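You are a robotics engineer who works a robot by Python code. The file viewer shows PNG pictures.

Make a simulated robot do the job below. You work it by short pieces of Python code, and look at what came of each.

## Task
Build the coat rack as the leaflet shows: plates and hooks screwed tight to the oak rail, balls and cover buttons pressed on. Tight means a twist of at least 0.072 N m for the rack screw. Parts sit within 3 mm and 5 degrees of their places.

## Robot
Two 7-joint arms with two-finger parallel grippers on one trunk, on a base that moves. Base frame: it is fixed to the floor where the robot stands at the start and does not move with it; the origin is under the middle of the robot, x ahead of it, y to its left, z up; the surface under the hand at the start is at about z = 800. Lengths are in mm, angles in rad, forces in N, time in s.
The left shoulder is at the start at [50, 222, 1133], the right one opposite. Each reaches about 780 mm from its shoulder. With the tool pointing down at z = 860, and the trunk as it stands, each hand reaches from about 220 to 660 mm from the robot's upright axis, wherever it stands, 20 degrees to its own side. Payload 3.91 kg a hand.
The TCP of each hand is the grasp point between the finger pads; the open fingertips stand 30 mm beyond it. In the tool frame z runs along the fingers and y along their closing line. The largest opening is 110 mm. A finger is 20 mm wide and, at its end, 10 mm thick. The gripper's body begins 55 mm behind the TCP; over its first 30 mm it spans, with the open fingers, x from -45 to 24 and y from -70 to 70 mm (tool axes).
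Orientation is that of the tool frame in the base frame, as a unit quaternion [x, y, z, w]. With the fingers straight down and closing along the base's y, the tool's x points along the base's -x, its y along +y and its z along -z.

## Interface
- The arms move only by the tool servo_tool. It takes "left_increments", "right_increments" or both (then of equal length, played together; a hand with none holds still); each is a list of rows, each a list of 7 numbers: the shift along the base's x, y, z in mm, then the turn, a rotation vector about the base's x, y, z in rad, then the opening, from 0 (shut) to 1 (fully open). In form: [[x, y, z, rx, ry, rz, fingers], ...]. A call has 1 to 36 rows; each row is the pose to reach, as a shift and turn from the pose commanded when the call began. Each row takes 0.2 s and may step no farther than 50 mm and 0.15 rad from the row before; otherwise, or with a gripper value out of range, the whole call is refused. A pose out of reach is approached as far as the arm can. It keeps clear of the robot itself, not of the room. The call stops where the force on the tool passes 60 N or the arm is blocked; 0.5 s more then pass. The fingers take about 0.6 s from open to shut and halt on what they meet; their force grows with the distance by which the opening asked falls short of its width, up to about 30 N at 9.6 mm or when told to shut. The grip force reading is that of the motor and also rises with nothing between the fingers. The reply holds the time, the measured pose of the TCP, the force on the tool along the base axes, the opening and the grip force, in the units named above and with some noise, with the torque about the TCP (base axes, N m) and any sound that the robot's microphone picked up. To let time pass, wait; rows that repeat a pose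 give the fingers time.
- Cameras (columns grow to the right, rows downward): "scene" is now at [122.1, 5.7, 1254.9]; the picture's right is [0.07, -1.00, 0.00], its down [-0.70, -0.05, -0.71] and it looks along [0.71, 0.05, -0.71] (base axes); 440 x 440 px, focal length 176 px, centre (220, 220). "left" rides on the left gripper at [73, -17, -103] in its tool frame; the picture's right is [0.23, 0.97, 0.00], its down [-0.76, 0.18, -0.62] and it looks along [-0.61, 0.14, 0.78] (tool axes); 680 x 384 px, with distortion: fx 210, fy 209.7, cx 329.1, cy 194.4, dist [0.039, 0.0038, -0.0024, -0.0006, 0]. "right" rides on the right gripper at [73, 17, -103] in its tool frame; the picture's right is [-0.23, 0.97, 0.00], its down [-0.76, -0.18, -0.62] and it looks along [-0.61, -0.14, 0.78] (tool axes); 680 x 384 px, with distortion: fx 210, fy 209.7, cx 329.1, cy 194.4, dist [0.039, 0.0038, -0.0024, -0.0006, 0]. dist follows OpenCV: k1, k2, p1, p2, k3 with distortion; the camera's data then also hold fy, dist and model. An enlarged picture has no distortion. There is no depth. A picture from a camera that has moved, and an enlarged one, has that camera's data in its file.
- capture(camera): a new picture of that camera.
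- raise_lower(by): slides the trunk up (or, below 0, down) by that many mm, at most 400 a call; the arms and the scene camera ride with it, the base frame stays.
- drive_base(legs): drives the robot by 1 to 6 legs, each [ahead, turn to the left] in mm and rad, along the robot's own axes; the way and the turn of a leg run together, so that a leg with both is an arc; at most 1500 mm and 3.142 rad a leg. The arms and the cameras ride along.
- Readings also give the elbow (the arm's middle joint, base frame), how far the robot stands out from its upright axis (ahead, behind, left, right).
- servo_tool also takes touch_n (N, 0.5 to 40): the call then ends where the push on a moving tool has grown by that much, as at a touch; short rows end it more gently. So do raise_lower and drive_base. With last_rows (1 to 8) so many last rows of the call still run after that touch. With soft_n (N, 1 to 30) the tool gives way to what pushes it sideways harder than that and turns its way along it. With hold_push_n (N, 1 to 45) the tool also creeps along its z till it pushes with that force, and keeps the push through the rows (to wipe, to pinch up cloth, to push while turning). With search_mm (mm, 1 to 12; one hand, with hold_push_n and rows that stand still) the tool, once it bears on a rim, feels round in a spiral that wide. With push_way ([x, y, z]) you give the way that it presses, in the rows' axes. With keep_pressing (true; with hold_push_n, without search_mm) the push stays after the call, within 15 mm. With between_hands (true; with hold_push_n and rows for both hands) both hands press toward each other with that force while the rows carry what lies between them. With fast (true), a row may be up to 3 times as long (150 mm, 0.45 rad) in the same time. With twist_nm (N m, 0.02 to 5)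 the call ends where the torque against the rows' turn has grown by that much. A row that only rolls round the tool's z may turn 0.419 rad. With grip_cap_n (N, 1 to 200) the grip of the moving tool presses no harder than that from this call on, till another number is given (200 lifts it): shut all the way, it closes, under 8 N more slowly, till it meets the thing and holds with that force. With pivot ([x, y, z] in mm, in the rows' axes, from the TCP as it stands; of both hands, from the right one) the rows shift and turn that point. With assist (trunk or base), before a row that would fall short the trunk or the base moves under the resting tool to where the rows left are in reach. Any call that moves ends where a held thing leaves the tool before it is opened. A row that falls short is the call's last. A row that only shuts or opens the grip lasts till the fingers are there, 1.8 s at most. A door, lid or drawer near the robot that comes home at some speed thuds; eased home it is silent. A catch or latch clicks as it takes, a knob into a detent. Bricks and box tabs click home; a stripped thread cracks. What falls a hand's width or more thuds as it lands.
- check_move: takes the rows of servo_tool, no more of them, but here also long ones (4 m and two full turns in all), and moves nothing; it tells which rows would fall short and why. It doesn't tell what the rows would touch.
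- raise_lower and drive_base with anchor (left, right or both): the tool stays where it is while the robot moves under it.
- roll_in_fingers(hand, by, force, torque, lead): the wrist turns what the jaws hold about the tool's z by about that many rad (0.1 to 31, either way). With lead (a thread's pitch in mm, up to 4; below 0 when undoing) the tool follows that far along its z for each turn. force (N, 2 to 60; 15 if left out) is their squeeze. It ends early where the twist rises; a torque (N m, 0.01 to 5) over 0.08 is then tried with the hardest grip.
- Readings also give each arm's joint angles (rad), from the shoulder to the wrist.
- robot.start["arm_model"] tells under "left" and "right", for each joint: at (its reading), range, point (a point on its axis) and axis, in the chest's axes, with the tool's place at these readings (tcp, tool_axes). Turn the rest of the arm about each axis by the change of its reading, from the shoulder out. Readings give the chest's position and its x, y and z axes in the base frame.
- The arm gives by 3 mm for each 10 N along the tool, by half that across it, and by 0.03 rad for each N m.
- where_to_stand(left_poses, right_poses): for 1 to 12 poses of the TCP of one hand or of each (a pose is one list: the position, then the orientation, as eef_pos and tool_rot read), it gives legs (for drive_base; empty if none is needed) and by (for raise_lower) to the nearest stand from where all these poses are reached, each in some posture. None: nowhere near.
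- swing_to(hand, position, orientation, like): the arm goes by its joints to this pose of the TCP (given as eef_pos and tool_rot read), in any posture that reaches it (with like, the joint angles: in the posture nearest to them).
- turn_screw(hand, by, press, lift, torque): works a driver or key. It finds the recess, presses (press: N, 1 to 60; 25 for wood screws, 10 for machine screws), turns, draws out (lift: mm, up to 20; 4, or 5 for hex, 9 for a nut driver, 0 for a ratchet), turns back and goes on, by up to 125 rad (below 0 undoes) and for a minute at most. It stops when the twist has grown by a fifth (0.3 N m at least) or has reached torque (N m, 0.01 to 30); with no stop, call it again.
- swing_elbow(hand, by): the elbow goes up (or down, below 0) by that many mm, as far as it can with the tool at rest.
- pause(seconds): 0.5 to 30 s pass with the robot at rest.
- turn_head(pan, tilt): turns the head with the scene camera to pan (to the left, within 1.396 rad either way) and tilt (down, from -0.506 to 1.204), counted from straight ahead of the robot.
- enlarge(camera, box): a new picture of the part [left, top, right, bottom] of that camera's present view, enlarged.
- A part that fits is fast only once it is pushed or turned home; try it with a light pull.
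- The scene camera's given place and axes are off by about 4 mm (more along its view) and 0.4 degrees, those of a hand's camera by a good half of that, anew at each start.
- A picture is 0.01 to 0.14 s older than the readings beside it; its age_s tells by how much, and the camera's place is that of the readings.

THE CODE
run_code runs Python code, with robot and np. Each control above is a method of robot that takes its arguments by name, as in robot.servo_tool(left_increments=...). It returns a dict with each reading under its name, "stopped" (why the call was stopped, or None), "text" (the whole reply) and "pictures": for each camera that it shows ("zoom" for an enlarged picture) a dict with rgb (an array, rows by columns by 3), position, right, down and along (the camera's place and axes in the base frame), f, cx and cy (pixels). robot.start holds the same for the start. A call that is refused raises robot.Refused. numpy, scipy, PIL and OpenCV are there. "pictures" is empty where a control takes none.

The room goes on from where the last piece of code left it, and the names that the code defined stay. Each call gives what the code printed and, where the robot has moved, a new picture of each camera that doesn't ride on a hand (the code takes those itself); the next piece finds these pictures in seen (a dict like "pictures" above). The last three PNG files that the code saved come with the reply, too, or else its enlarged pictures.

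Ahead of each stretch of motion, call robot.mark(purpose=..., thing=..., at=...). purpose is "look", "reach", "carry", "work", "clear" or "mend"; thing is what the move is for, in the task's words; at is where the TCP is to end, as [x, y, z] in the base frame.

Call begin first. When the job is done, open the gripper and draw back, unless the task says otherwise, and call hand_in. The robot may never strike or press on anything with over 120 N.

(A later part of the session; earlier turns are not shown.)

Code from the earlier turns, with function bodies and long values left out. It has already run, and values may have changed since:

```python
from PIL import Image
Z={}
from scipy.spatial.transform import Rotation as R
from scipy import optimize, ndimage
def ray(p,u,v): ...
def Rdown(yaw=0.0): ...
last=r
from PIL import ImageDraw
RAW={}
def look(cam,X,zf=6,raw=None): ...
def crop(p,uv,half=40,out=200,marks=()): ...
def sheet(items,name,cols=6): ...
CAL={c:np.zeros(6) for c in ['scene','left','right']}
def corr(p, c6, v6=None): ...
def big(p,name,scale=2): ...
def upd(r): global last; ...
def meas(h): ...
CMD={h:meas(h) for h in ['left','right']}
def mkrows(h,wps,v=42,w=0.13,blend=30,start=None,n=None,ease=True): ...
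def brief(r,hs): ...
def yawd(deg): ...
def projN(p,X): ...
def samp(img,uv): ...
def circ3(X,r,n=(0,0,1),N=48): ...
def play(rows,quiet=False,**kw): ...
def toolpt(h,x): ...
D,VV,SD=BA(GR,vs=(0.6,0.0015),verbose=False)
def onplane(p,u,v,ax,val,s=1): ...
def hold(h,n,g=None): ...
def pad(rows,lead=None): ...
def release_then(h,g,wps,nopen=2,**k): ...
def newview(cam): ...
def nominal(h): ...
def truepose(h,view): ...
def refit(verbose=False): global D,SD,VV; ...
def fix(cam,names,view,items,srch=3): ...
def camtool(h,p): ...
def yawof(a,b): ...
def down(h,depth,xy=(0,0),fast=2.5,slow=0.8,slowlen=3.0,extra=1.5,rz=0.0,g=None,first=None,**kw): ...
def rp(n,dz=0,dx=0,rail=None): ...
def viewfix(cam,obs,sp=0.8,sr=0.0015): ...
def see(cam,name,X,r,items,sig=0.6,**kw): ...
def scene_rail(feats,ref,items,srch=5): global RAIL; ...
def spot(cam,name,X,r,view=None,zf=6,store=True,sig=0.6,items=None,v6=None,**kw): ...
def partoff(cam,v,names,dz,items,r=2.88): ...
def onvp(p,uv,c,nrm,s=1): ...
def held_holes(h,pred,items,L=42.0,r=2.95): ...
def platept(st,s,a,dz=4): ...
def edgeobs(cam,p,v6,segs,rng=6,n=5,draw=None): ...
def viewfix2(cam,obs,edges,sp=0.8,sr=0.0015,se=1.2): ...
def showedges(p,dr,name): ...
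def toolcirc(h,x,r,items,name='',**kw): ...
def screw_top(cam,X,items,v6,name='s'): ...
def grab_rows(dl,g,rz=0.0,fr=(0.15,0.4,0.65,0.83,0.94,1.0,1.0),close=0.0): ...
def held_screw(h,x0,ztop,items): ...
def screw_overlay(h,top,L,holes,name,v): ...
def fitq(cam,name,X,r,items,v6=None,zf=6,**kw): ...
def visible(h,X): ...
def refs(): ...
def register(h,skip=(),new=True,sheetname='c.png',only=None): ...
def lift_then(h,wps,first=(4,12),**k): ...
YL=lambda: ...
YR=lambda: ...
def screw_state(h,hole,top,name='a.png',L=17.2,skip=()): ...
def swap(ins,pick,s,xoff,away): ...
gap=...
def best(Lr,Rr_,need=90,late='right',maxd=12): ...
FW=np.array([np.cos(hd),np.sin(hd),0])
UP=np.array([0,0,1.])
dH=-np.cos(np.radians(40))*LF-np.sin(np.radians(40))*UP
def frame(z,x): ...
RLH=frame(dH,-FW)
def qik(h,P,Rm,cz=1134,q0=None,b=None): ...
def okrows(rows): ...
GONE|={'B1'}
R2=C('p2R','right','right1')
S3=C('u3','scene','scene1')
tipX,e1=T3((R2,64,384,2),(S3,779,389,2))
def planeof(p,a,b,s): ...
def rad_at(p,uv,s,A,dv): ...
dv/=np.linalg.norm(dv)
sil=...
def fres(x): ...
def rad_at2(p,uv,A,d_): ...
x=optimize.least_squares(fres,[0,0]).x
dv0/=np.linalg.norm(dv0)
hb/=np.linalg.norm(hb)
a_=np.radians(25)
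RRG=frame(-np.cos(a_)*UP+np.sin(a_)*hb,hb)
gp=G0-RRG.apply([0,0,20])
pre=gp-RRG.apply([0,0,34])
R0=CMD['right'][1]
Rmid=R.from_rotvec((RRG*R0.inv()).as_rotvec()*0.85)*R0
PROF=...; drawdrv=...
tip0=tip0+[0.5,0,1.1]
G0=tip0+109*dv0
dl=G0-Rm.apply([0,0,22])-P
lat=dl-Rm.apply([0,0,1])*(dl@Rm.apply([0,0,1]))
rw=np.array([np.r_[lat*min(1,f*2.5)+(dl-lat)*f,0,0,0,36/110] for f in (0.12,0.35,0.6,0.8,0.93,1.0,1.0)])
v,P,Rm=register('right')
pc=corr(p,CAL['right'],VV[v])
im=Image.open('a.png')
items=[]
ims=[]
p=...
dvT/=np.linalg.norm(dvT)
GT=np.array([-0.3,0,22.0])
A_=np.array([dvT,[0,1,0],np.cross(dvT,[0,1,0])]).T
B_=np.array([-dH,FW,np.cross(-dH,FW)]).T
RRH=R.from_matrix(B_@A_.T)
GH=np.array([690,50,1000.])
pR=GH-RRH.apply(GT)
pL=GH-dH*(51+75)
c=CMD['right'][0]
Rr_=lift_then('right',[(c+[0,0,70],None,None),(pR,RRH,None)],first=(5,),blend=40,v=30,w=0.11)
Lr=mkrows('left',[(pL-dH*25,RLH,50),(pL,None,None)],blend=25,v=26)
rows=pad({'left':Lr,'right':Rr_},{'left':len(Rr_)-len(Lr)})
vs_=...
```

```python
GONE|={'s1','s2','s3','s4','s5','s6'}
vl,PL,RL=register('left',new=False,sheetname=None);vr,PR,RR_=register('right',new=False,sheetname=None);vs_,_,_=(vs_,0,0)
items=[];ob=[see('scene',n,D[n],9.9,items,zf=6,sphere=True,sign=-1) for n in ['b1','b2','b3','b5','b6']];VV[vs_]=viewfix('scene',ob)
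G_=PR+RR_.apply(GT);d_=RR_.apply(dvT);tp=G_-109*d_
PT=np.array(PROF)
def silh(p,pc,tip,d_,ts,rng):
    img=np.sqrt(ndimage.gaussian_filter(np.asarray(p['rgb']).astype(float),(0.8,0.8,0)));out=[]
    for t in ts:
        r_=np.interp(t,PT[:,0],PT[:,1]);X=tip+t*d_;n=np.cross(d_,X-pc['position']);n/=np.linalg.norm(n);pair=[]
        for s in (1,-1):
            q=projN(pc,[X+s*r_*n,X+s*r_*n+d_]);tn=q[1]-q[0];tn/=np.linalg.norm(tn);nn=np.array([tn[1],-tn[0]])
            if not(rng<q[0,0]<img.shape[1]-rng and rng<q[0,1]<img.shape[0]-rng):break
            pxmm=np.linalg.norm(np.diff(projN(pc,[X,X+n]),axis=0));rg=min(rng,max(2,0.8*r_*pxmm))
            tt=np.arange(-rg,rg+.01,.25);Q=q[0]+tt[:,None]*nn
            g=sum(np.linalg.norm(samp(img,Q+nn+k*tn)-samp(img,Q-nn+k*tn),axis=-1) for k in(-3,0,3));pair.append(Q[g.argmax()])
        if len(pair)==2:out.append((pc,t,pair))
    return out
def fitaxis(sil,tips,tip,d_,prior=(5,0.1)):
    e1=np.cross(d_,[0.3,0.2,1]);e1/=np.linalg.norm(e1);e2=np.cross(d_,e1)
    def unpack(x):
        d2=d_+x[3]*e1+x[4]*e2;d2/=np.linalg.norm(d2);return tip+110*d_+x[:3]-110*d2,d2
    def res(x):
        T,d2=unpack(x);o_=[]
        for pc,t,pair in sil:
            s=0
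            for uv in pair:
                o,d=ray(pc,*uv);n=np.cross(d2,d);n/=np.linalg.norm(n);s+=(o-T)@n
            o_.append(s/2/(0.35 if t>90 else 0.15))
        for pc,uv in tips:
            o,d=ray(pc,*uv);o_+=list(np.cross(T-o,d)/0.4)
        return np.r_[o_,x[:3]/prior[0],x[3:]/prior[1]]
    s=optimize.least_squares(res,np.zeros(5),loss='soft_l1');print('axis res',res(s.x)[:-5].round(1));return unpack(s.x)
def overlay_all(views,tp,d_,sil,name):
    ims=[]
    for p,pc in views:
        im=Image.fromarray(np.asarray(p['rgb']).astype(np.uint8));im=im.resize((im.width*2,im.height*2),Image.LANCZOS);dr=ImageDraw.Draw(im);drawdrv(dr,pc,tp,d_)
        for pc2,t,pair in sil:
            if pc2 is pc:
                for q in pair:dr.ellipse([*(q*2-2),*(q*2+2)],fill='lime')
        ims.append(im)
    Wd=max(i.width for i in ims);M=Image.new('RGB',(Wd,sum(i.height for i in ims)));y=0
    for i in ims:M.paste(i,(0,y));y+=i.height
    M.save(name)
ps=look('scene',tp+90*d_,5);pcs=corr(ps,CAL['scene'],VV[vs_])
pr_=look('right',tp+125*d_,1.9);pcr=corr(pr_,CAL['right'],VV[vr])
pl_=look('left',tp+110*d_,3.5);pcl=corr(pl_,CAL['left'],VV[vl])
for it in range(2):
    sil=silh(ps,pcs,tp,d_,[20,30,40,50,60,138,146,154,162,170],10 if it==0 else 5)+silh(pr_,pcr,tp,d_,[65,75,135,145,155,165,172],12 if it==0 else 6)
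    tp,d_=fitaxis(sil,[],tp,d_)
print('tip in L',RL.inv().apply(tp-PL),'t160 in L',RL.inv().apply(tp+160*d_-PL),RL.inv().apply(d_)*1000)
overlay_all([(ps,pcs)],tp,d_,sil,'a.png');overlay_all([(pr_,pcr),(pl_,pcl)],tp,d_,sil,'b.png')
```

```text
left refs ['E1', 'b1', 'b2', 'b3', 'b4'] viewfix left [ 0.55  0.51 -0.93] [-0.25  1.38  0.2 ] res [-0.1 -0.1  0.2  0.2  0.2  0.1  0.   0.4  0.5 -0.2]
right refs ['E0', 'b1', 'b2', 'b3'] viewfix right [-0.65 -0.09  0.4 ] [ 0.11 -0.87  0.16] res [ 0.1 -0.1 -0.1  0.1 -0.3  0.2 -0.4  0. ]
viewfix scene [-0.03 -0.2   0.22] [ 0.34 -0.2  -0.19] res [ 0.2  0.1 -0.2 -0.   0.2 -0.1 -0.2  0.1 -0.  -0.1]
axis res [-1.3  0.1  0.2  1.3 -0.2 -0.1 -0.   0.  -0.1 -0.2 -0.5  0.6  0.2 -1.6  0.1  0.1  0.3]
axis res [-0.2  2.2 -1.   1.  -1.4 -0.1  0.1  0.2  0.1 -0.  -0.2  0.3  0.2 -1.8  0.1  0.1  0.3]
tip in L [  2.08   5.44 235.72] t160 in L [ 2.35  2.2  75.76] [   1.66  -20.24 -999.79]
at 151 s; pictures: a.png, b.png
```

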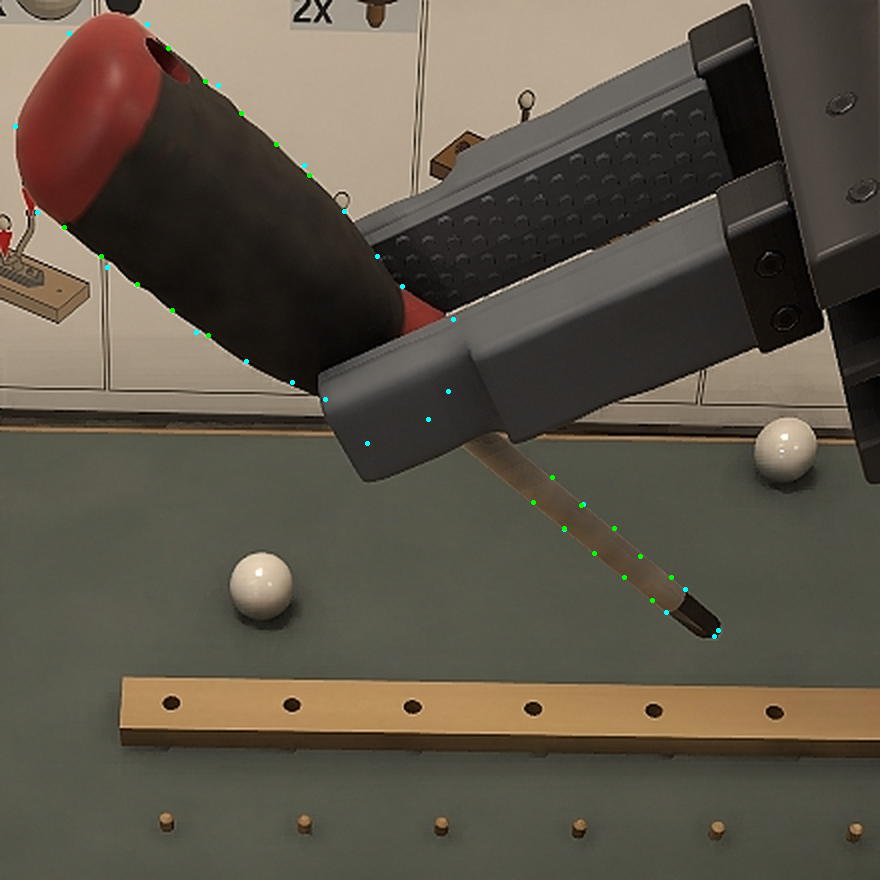

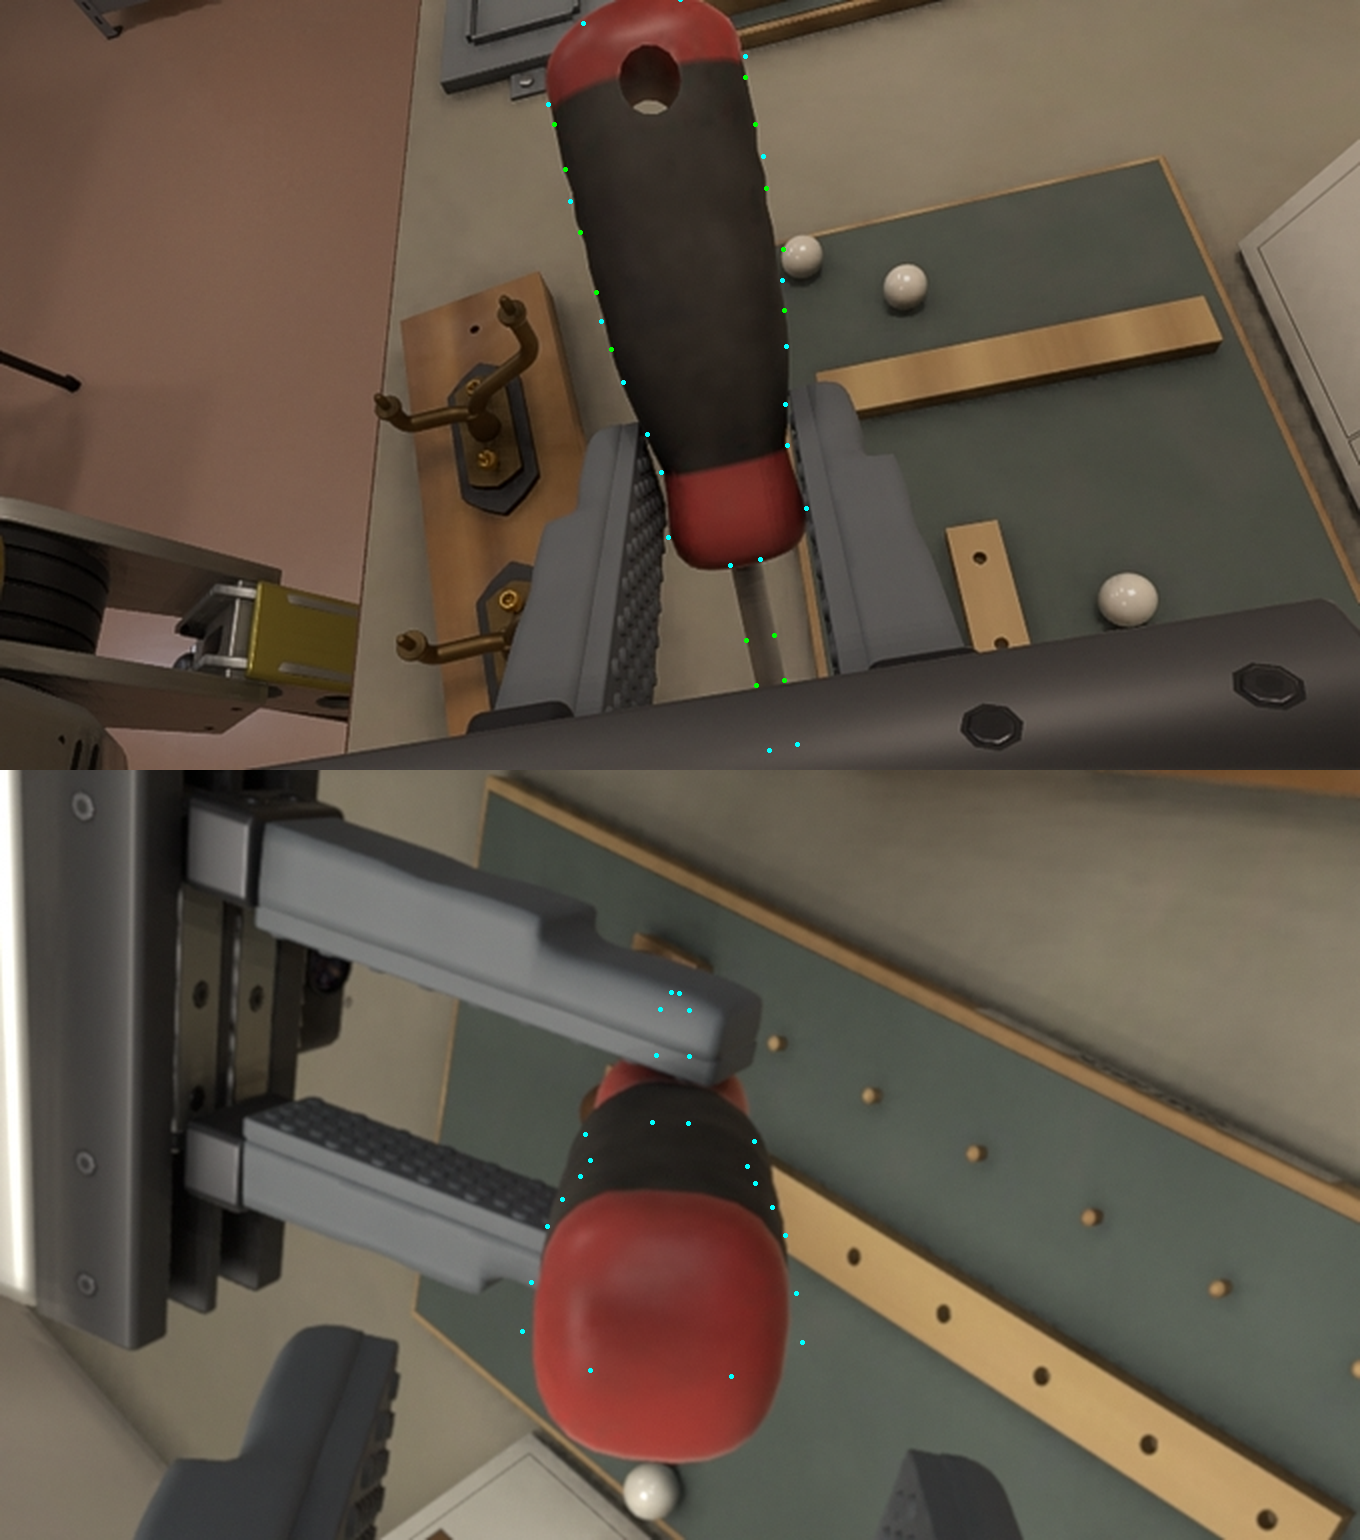

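```python
Rgoal=frame(-d_,RL.apply([1,0,0]));Pgoal=tp+160*d_
rv=(Rgoal*RL.inv()).as_rotvec();dl=Pgoal-PL;ax=-d_;lat=dl-ax*(dl@ax);print(dl,lat,rv)
rw=np.array([np.r_[lat*min(1,f*3)+(dl-lat)*f,rv*min(1,f*3),42/110] for f in (0.08,0.25,0.48,0.7,0.86,0.96,1.0)])
robot.mark(purpose="reach",thing="screwdriver's handle",at=[float(x) for x in Pgoal])
r=play({'left':rw})
def axis_now(tp,d_,tsS,tsR,tsL=None):
    vl,PL,RL=register('left',sheetname=None);vr,PR,RR_=register('right',sheetname=None);vs_=newview('scene')
    items=[];ob=[]
    for n in ['b1','b2','b3','b5','b6']:
        ok,p,uv=fitq('scene',n,D[n],9.9,items,sphere=True,sign=-1)
        if ok:ob.append((p,uv,D[n],0.6))
    VV[vs_]=viewfix('scene',ob)
    ps=look('scene',tp+90*d_,5);pcs=corr(ps,CAL['scene'],VV[vs_])
    pr_=look('right',tp+125*d_,1.9);pcr=corr(pr_,CAL['right'],VV[vr])
    pl_=look('left',tp+110*d_,2.5);pcl=corr(pl_,CAL['left'],VV[vl])
    for it in range(2):
        sil=silh(ps,pcs,tp,d_,tsS,8 if it==0 else 4)+silh(pr_,pcr,tp,d_,tsR,10 if it==0 else 5)
        if tsL:sil+=silh(pl_,pcl,tp,d_,tsL,8 if it==0 else 4)
        tp,d_=fitaxis(sil,[],tp,d_,prior=(2,0.02))
    print('tip in L',RL.inv().apply(tp-PL),'t160 in L',RL.inv().apply(tp+160*d_-PL),RL.inv().apply(d_)*1000)
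    overlay_all([(ps,pcs)],tp,d_,sil,'a.png');overlay_all([(pr_,pcr),(pl_,pcl)],tp,d_,sil,'b.png')
    return tp,d_,PL,RL,PR,RR_
tp,d_,PL,RL,PR,RR_=axis_now(tp,d_,[20,30,40,50,60],[65,75,99,128,135])
```

```text
[-12.86 -55.06 -50.52] [-2.35  0.89 -0.5 ] [ 0.02 -0.    0.  ]
left pos [ 695.4   90.1 1031.7] err [0.32 0.32 1.23] rot err mrad [-1.  1.  1.] F [-1.1 -0.6  0. ] T [-0.01 -0.01 -0.01] w 41.7 gf 0.0 q [ 1.65  0.79 -1.58  1.99 -1.11  0.81 -2.1 ]
t 152.8 chest z 1132.6 left joints allow a turn about the tool's z of: [0.873, -6.283]
left refs ['E1', 'b1', 'b2', 'b3', 'b6'] viewfix left [0.44 0.33 0.77] [-0.99 -0.16 -0.07] res [ 0.2  0.2 -0.1 -0.2  0.3 -0.2 -0.2  0.2 -0.5 -0.2]
right refs ['E0', 'b1', 'b2', 'b3'] viewfix right [-0.65 -0.12  0.39] [ 0.13 -0.87  0.12] res [ 0.1 -0.1 -0.   0.1 -0.2  0.1 -0.4 -0. ]
viewfix scene [-0.09 -0.22  0.24] [ 0.25 -0.22 -0.14] res [ 0.2 -0.2 -0.1  0.2  0.1  0.  -0.3  0.2  0.2 -0.3]
axis res [ 0.7 -0.6 -0.9  0.3  0.3  0.2  0.  -2.  -0.6  1.8]
axis res [ 0.5 -0.2 -0.6 -0.1  0.5 -0.   0.3 -2.  -0.7  1.8]
tip in L [ -1.63   0.96 159.32] t160 in L [-0.78  1.61 -0.67] [   5.35    4.08 -999.98]
at 153 s; pictures: scene, a.png, b.png
```

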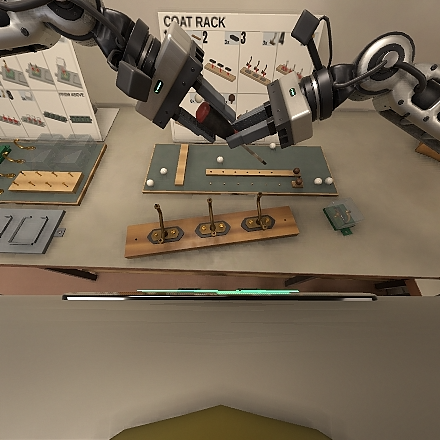

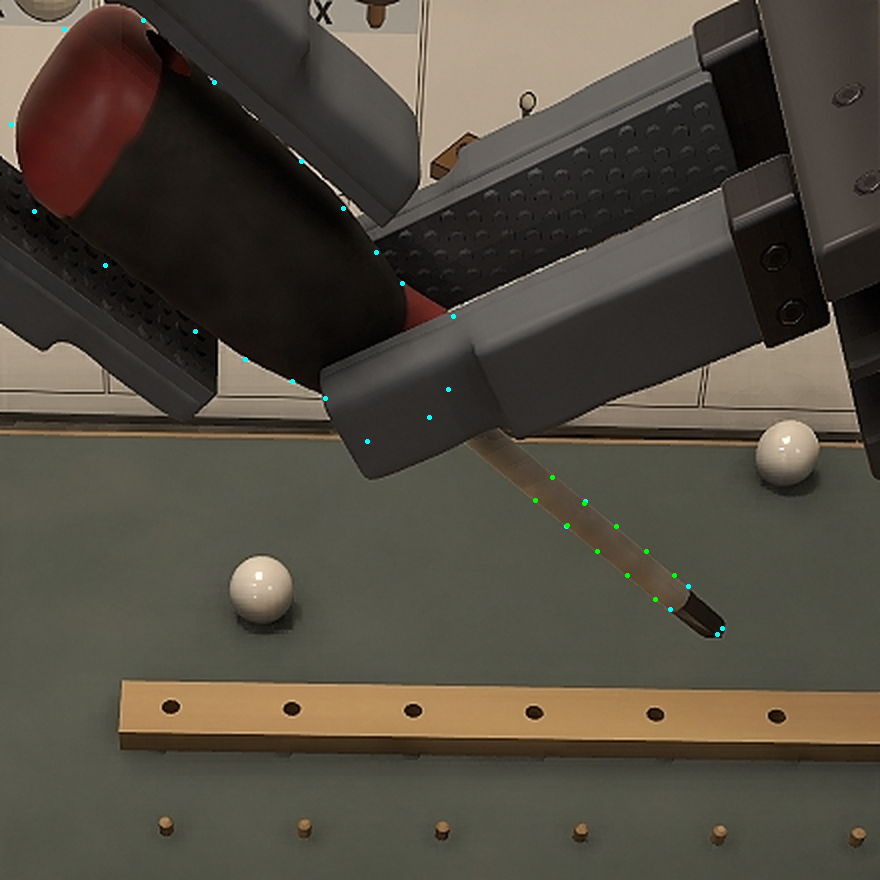

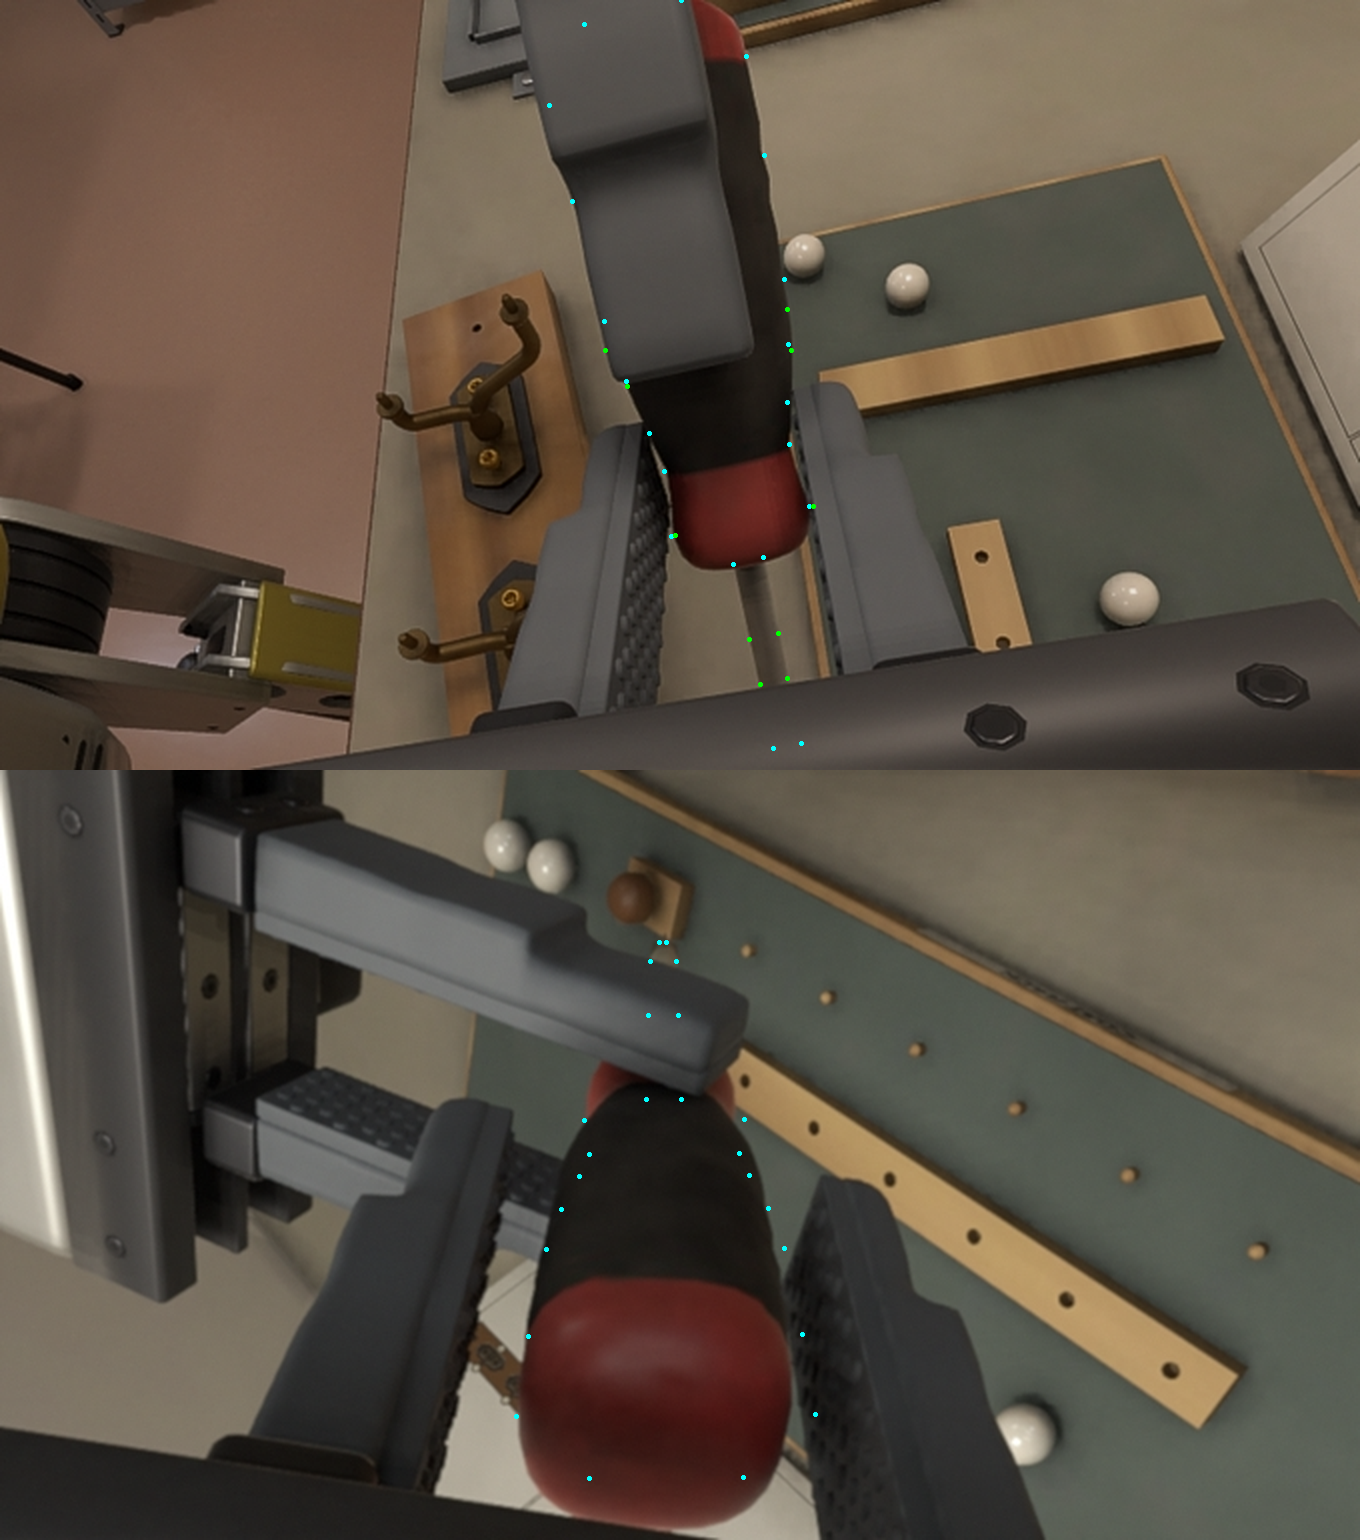

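```python
dl=RL.apply([-1.1,0.9,0])
r=play({'left':np.array([np.r_[dl,0,0,0,38/110],np.r_[dl,0,0,0,0]])})
print('right F',last['right_wrist_force'],last['right_wrist_torque'])
if 27<last['left_gripper_width']<36:
    HAND=(CMD['left'],CMD['right'])
    c,R0=CMD['right'];zr=R0.apply([0,0,1])
    Rr_=release_then('right',40,[(c-zr*55,None,None)],v=28)
    robot.mark(purpose="clear",thing="screwdriver",at=[float(x) for x in c-zr*55])
    r=play({'right':Rr_})
    vl,PL,RL=register('left',sheetname=None);vs_=newview('scene');items=[];ob=[]
    for n in ['b1','b2','b3','b5','b6']:
        ok,p,uv=fitq('scene',n,D[n],9.9,items,sphere=True,sign=-1)
        if ok:ob.append((p,uv,D[n],0.6))
    VV[vs_]=viewfix('scene',ob);vr,PR,RR_=register('right',sheetname=None)
    ps=look('scene',tp+70*d_,6);pcs=corr(ps,CAL['scene'],VV[vs_])
    pr_=look('right',tp+70*d_,2.5);pcr=corr(pr_,CAL['right'],VV[vr])
    pl_=look('left',tp+30*d_,6);pcl=corr(pl_,CAL['left'],VV[vl])
    overlay_all([(ps,pcs)],tp,d_,[],'a.png');overlay_all([(pr_,pcr),(pl_,pcl)],tp,d_,[],'b.png')
```

```text
left pos [ 696.6   91.1 1031.7] err [0.33 0.94 1.91] rot err mrad [-2.9  0.3 -0.7] F [ 0.1 -1.   1.1] T [-0.09 -0.01 -0.02] w 29.4 gf 30.5 q [ 1.64  0.8  -1.57  1.99 -1.11  0.81 -2.1 ]
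t 153.6 chest z 1132.6 left joints allow a turn about the tool's z of: [0.873, -6.283]
right F [0.1, 1.3, -2.0] [0.0, 0.01, -0.01]
right pos [ 675.9  -14.8 1035.9] err [-1.49  1.86 -0.52] rot err mrad [-0.5 -4.2  4.3] F [ 0.3 -0.8  0.9] T [ 0.    0.   -0.02] w 40.1 gf 0.0 q [ 1.02  0.99 -0.93  2.   -1.05  1.01 -0.8 ]
t 155.5 chest z 1132.6 right joints allow a turn about the tool's z of: [4.712, -2.269]
left refs ['E1', 'b1', 'b2', 'b3', 'b5', 'b6'] viewfix left [0.53 0.12 0.02] [-0.25  0.54  0.21] res [ 0.1  0.1 -0.  -0.   0.2  0.  -0.  -0.1  0.5 -0.1 -0.4 -0.1]
viewfix scene [-0.06 -0.2   0.21] [ 0.26 -0.19 -0.14] res [ 0.1 -0.2 -0.1  0.2  0.2  0.  -0.4  0.3  0.2 -0.3]
right refs ['E0', 'b1', 'b2', 'b3'] viewfix right [ 0.09 -0.33  0.38] [0.65 0.16 1.09] res [ 0.3 -0.4  0.   0.2 -0.3  0.2 -0.5  0.3]
at 156 s; pictures: scene, a.png, b.png
```

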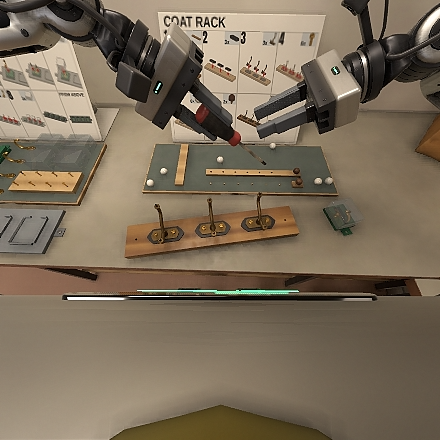

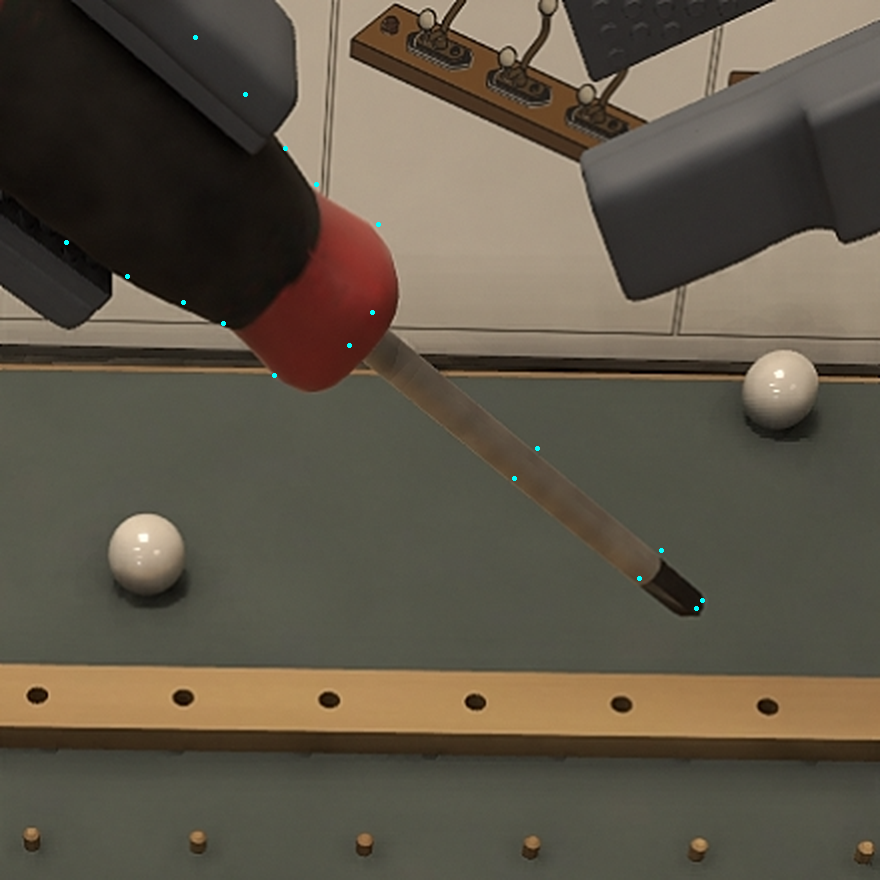

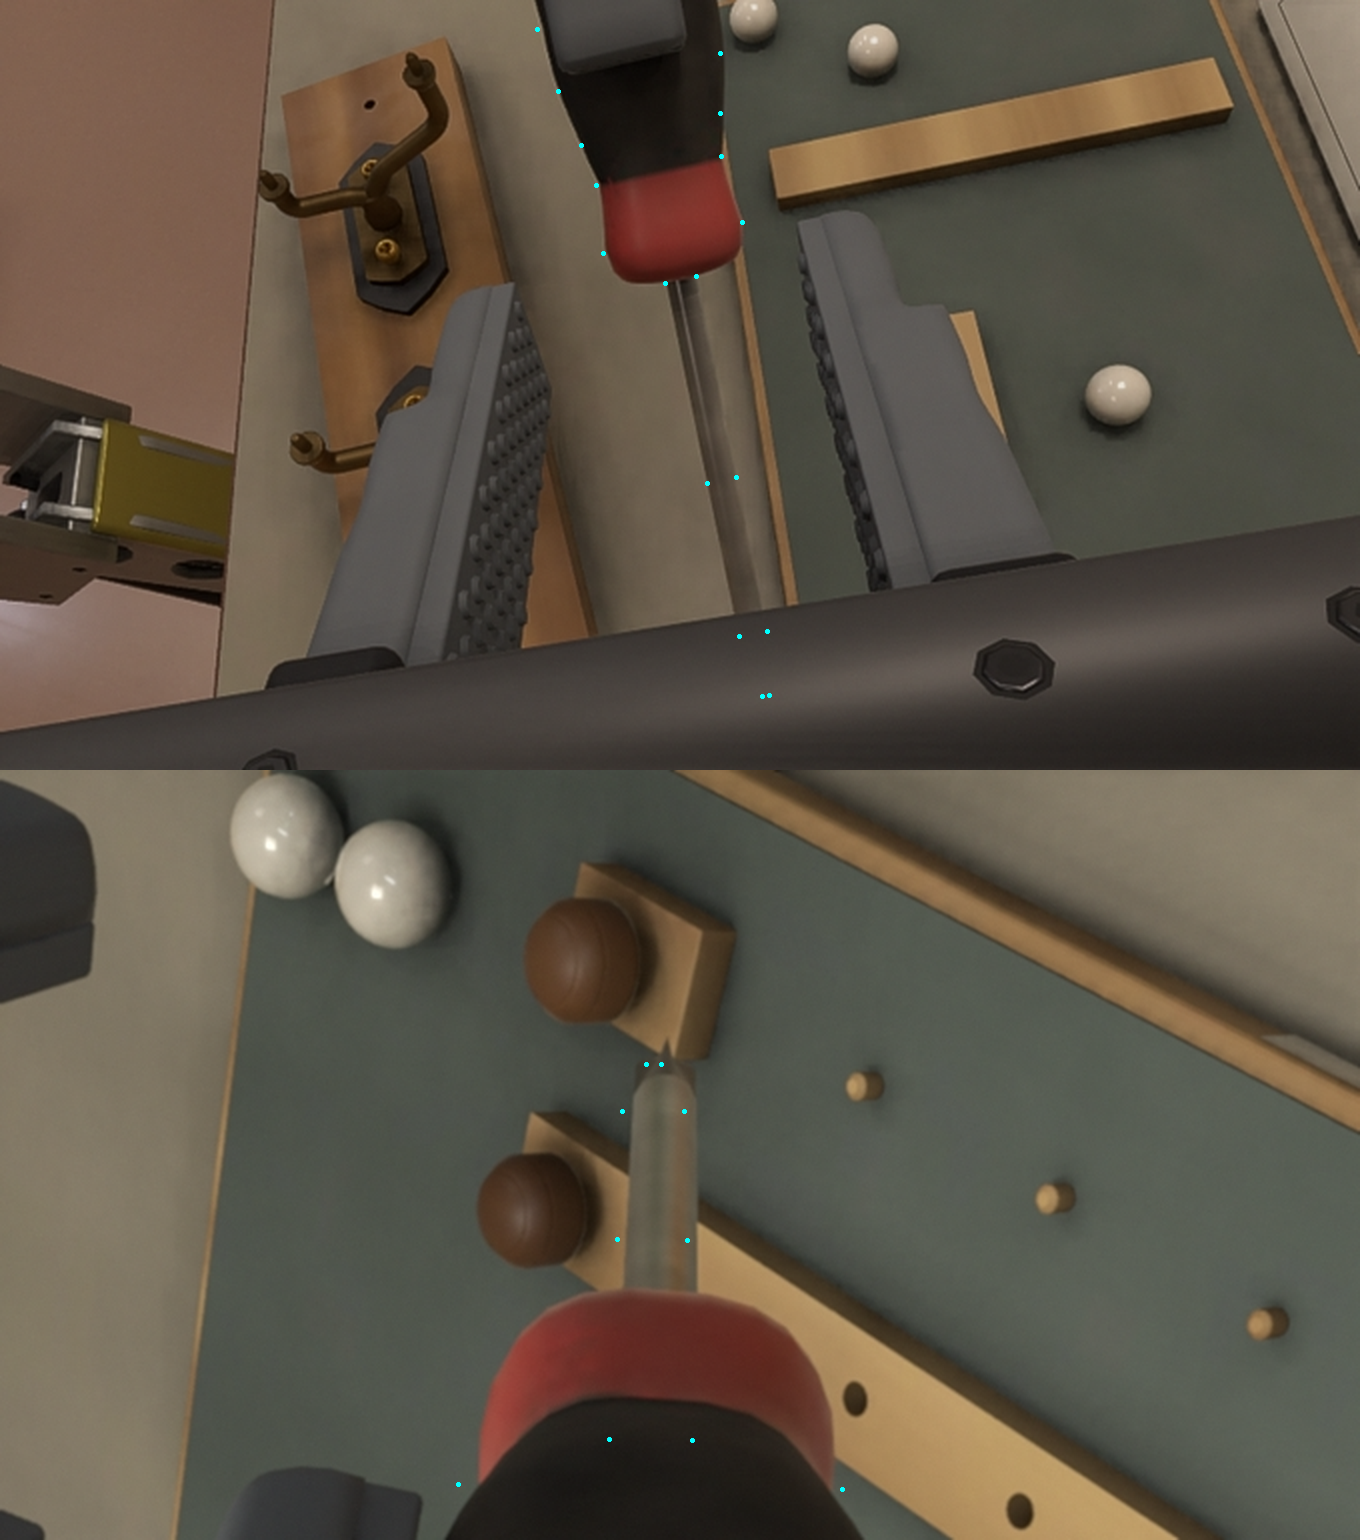

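```python
for it in range(3):
    sil=silh(ps,pcs,tp,d_,[18,26,34,42,50,58,66,74,99,120],6 if it==0 else 4)+silh(pr_,pcr,tp,d_,[28,36,44,52,60,68,76,84,99,120],6 if it==0 else 4)+silh(pl_,pcl,tp,d_,[20,28,36,44,52],9 if it==0 else 4)
    tp,d_=fitaxis(sil,[],tp,d_,prior=(2,0.02))
o,d=ray(pcs,699/2,611/2);print('tip along',rad_at(pcs,(699,611),2,tp,d_))
print('tip in L',RL.inv().apply(tp-PL),'t160 in L',RL.inv().apply(tp+160*d_-PL),RL.inv().apply(d_)*1000)
overlay_all([(ps,pcs),(pl_,pcl)],tp,d_,sil,'a.png')
TIP=RL.inv().apply(tp-PL);AX=-RL.inv().apply(d_)
for n in ['A1','A2','B1','B2','C1','C2']:
    Pq=rp(n,8+7.5+5+160)
    print(n,[qik('left',Pq+dx*np.array([-0.87,0.48,0]),Rdown(-0.19))[0][[1,3,6]] for dx in (0,10,18)])
```

```text
axis res [-0.6 -0.6  1.4 -0.8  0.6 -1.1  0.5 -1.7  0.2  1.2 -0.3  0.4 -0.  -0.4  6.  -0.5  0.3  0.1 -0.1 -0.7  0.7  0.5  0.8 -6.3  0.4]
axis res [-0.7 -1.   1.1 -1.3  0.5 -1.3  0.2 -2.1  0.1  0.9  0.1  0.1  0.1 -0.3  1.  -0.3  0.3  0.3 -0.2 -0.7  0.4  0.2  0.6  0.9  0.1]
axis res [-0.9 -0.8  1.3 -1.4  0.5 -1.3  0.2 -2.   0.1  0.9 -0.   0.3 -0.  -0.3  1.  -0.3  0.3  0.3 -0.3 -0.9  0.5  0.1  0.6  0.9  0.1]
tip along (np.float64(-1.0), np.float64(-0.1))
tip in L [ -1.12   0.21 159.59] t160 in L [-0.72  0.01 -0.41] [    2.49    -1.26 -1000.  ]
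A1 [array([ 0.86,  2.46, -1.6 ]), array([ 0.88,  2.49, -1.58]), array([ 0.9 ,  2.49, -1.57])]
A2 [array([ 0.68,  2.38, -1.51]), array([ 0.69,  2.42, -1.49]), array([ 0.7 ,  2.45, -1.47])]
B1 [array([ 0.39,  2.2 , -1.42]), array([ 0.39,  2.24, -1.39]), array([ 0.4 ,  2.26, -1.37])]
B2 [array([ 0.24,  2.07, -1.41]), array([ 0.25,  2.11, -1.38]), array([ 0.25,  2.14, -1.35])]
C1 [array([ 0.  ,  1.81, -1.43]), array([ 0.01,  1.85, -1.4 ]), array([ 0.01,  1.88, -1.37])]
C2 [array([-0.13,  1.64, -1.46]), array([-0.13,  1.68, -1.43]), array([-0.12,  1.71, -1.41])]
at 156 s; pictures: a.png
```

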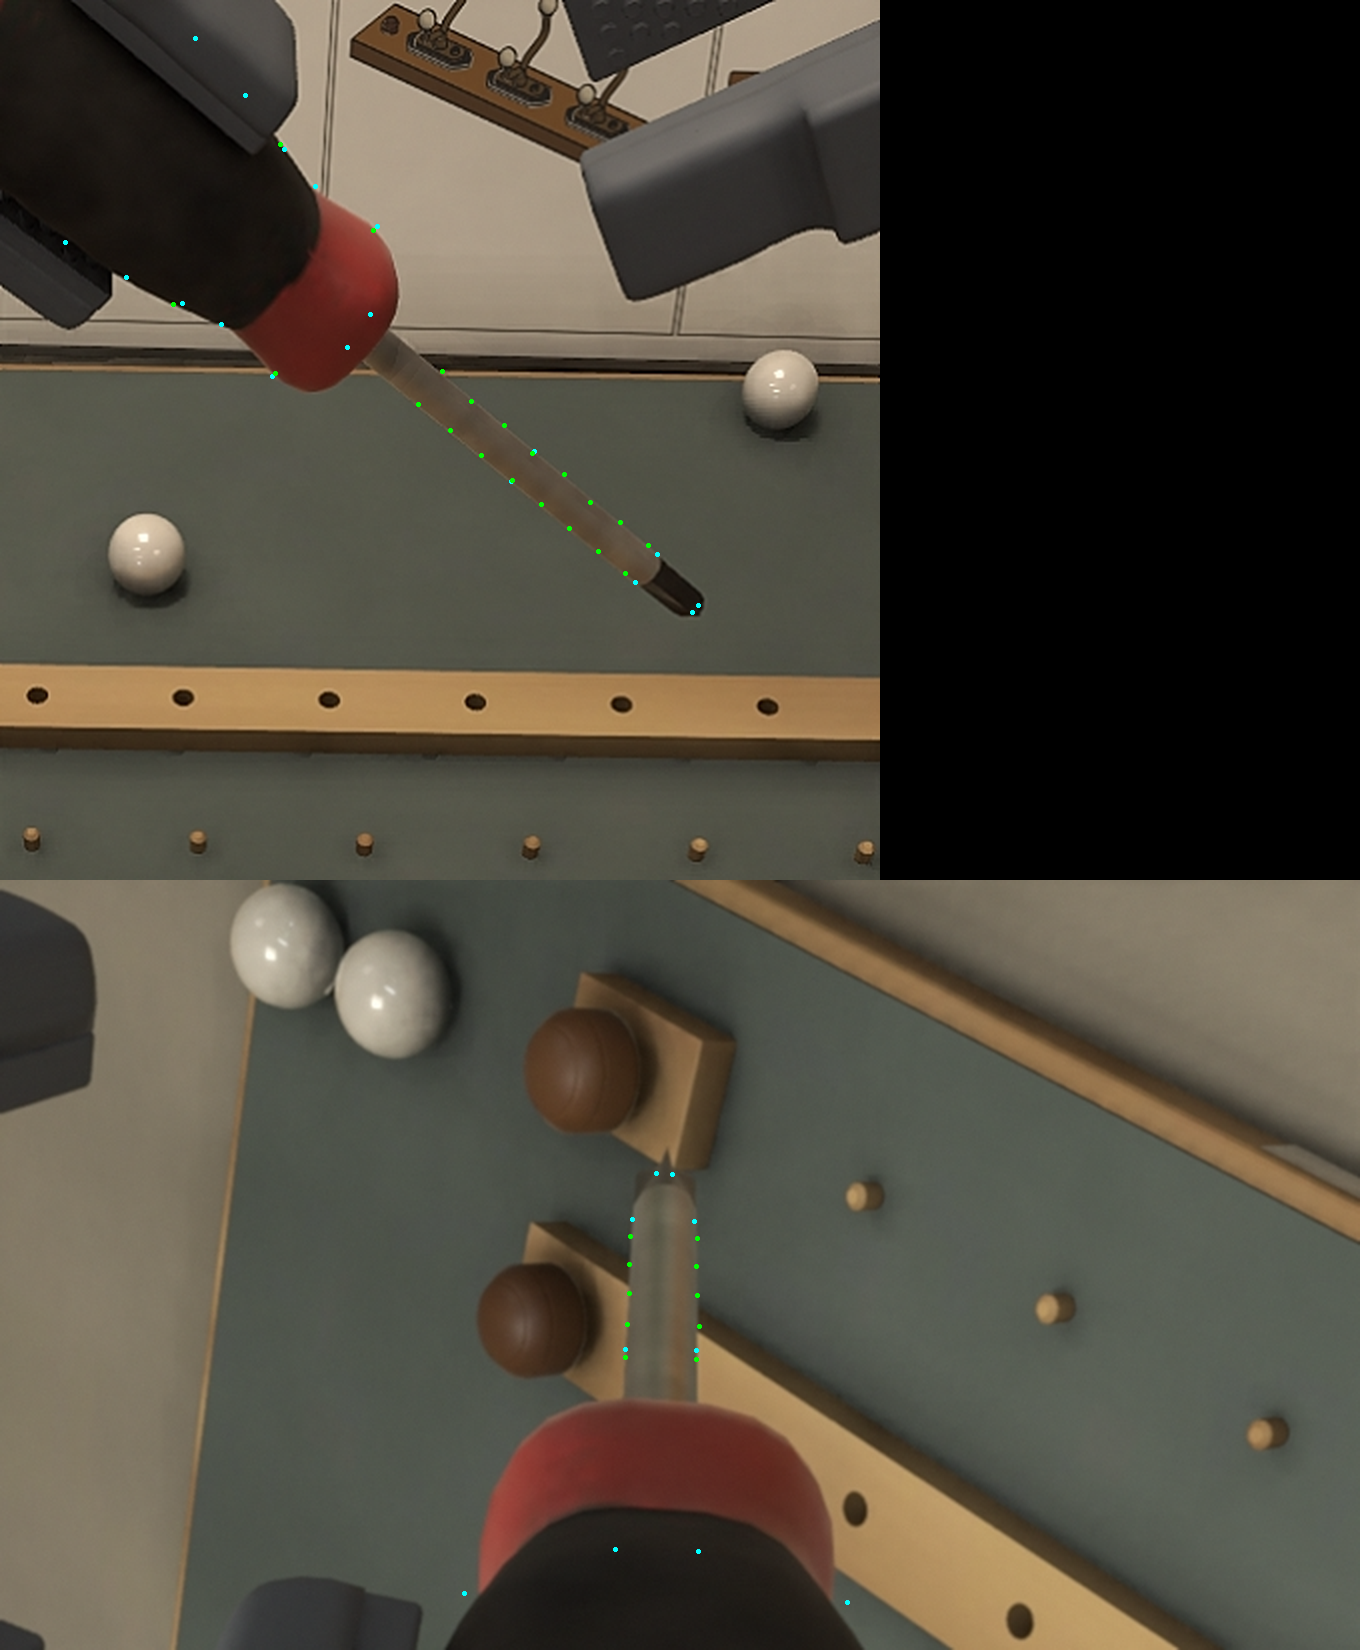

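```python
TIP=np.array([-1.1,0.2,160.6]);HEADZ=7.7
def drv_pose(n,above=5.5,yaw=80):
    Rm=yawd(yaw);return rp(n,8+HEADZ+above)-Rm.apply(TIP),Rm
tgt,Rt=drv_pose('C2');tgt=tgt+[0.3,0.3,-0.5]
R0=CMD['left'][1];rv=(Rt*R0.inv()).as_rotvec()
Lr=mkrows('left',[([670,60,1078],R.from_rotvec(rv*0.55)*R0,None),(tgt+[2,-1,78],Rt,None),(tgt+[0,0,12],None,None),(tgt,None,None)],blend=28,v=32)
c,R0=CMD['right']
Rr_=mkrows('right',[([690,-255,1030],None,None)],v=40)
rows=pad({'left':Lr,'right':Rr_},{'left':1});print(gap(rows))
c,R0=CMD['left'];print(np.array([c+x[:3]+(R.from_rotvec(x[3:6])*R0).apply(TIP) for x in Lr]).round(0).tolist())
if okrows(rows):
    robot.mark(purpose="carry",thing="screwdriver, to the first screw",at=[float(x) for x in tgt])
    r=play(rows)
    def aim(n,name='a.png'):
        vl,PL,RL=register('left',sheetname=None);vs_=newview('scene');items=[];ob=[]
        for k in ['b1','b2','b3','b5','b6']:
            ok,p,uv=fitq('scene',k,D[k],9.9,items,sphere=True,sign=-1)
            if ok:ob.append((p,uv,D[k],0.6))
        VV[vs_]=viewfix('scene',ob) if ob else np.zeros(6)
        tp=PL+RL.apply(TIP);hd_=rp(n,8+HEADZ);print('tip - head',tp-hd_,'lean mrad',(RL.apply([0,0,1])[:2]*1000).round(1),'bias',PL-CMD['left'][0])
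        ims=[]
        for cam,v,zf in [('scene',vs_,12),('left',vl,6)]:
            p=look(cam,hd_+[0,0,3],zf);pc=corr(p,CAL[cam],VV[v]);uv=projN(pc,hd_+[0,0,3])[0];hf=np.linalg.norm(np.diff(projN(pc,[hd_,hd_+pc['right']*22]),axis=0))
            im=crop(p,uv,hf,600);d=ImageDraw.Draw(im)
            for X,r_,col in [(hd_,3.7,'red'),(tp,0.8,'cyan'),(tp+[0,0,15],3,'cyan')]:
                for q in projN(pc,circ3(X,r_,N=20)):x,y=(q-uv+hf)*300/hf;d.ellipse([x-1,y-1,x+1,y+1],fill=col)
            ims.append((im,cam))
        sheet(ims,name,2);return tp-hd_
    aim('C2')
```

```text
[112. 145. 177. 209. 241. 274. 298. 306. 301. 293. 283. 273. 264. 256. 240. 219. 207. 202.]
[[678.0, -29.0, 924.0], [682.0, -28.0, 925.0], [686.0, -26.0, 925.0], [689.0, -22.0, 926.0], [690.0, -18.0, 926.0], [690.0, -14.0, 927.0], [687.0, -10.0, 928.0], [682.0, -7.0, 928.0], [673.0, -6.0, 927.0], [659.0, -9.0, 924.0], [643.0, -12.0, 921.0], [625.0, -16.0, 920.0], [606.0, -20.0, 918.0], [587.0, -24.0, 906.0], [583.0, -25.0, 875.0], [582.0, -24.0, 851.0], [582.0, -24.0, 840.0]]
left pos [ 583.1  -25.  1001.4] err [1.23 0.52 0.49] rot err mrad [-1.3  1.5 -4. ] F [-0.1 -0.3 -1.4] T [-0.02 -0.02  0.01] w 29.4 gf 29.9 q [ 2.15 -0.17 -1.88  1.64 -0.98  1.19  0.03]
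right pos [ 689.8 -255.3 1030.4] err [-0.2 -0.3  0.4] rot err mrad [-2.5 -4.5  2.4] F [-0.4 -0.1  0.2] T [-0.02  0.   -0.03] w 40.1 gf 0.1 q [ 0.98  1.15 -0.76  1.33 -0.78  1.61 -1.39]
t 159.5 chest z 1134.6 left joints allow a turn about the tool's z of: [3.142, -1.047] | right joints allow a turn about the tool's z of: [4.538, -1.745]
left refs ['E1', 'b3'] viewfix left [-0.27 -0.9  -0.55] [ 1.01 -0.23 -0.17] res [-0.  -0.1 -0.   0. ]
viewfix scene [-0.07 -0.2   0.12] [ 0.33 -0.14 -0.2 ] res [ 0.2 -0.  -0.1  0.   0.1 -0.  -0.2  0.2  0.1 -0.2]
tip - head [ 1.06 -0.08  5.84] lean mrad [-2.7 -3. ] bias [1.2  0.1  0.84]
at 160 s; pictures: scene, a.png
```

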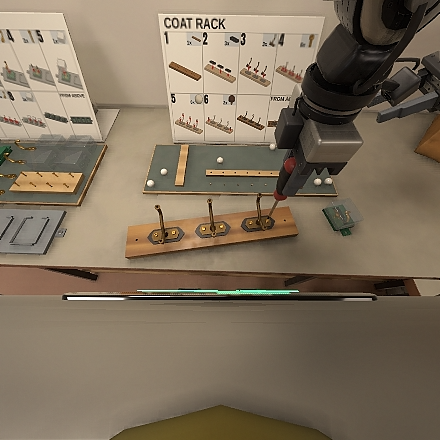

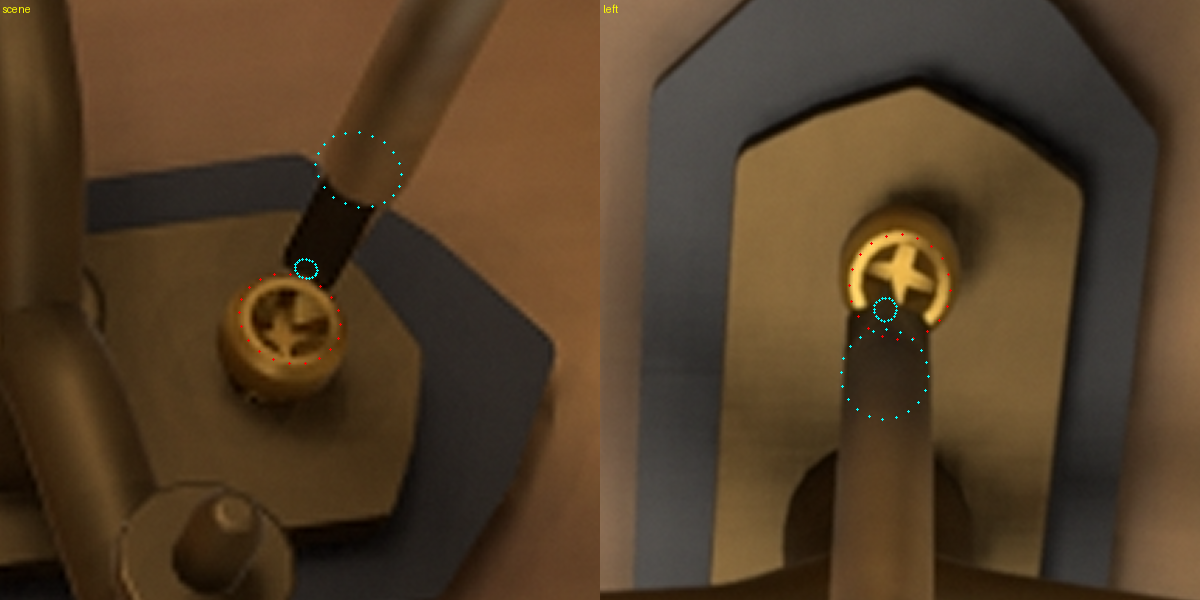

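```python
robot.mark(purpose="work",thing="rack screw, right hook outer",at=[float(x) for x in rp('C2',8+4.5+158)])
r=upd(robot.turn_screw(hand="left",by=60,press=12,lift=4,torque=0.12))
CMD['left']=meas('left');brief(r,['left']);print({k:v for k,v in r.items() if k not in robot.start and k!='text'})
newview('scene');p=look('scene',rp('C2',12),12);big(p,'a.png')
```

```text
left pos [581.2 -21.9 996.5] err [0. 0. 0.] rot err mrad [0. 0. 0.] F [ 0.1 -0.2 -0.6] T [ 0.01 -0.03  0.01] w 29.3 gf 30.3 q [ 1.74 -0.11 -1.55  1.64 -1.38  1.57 -2.19]
t 218.4 chest z 1133.5 turned: 16.371
{'stops so far': 1, 'turned': 16.371}
at 218 s; pictures: scene, a.png
```

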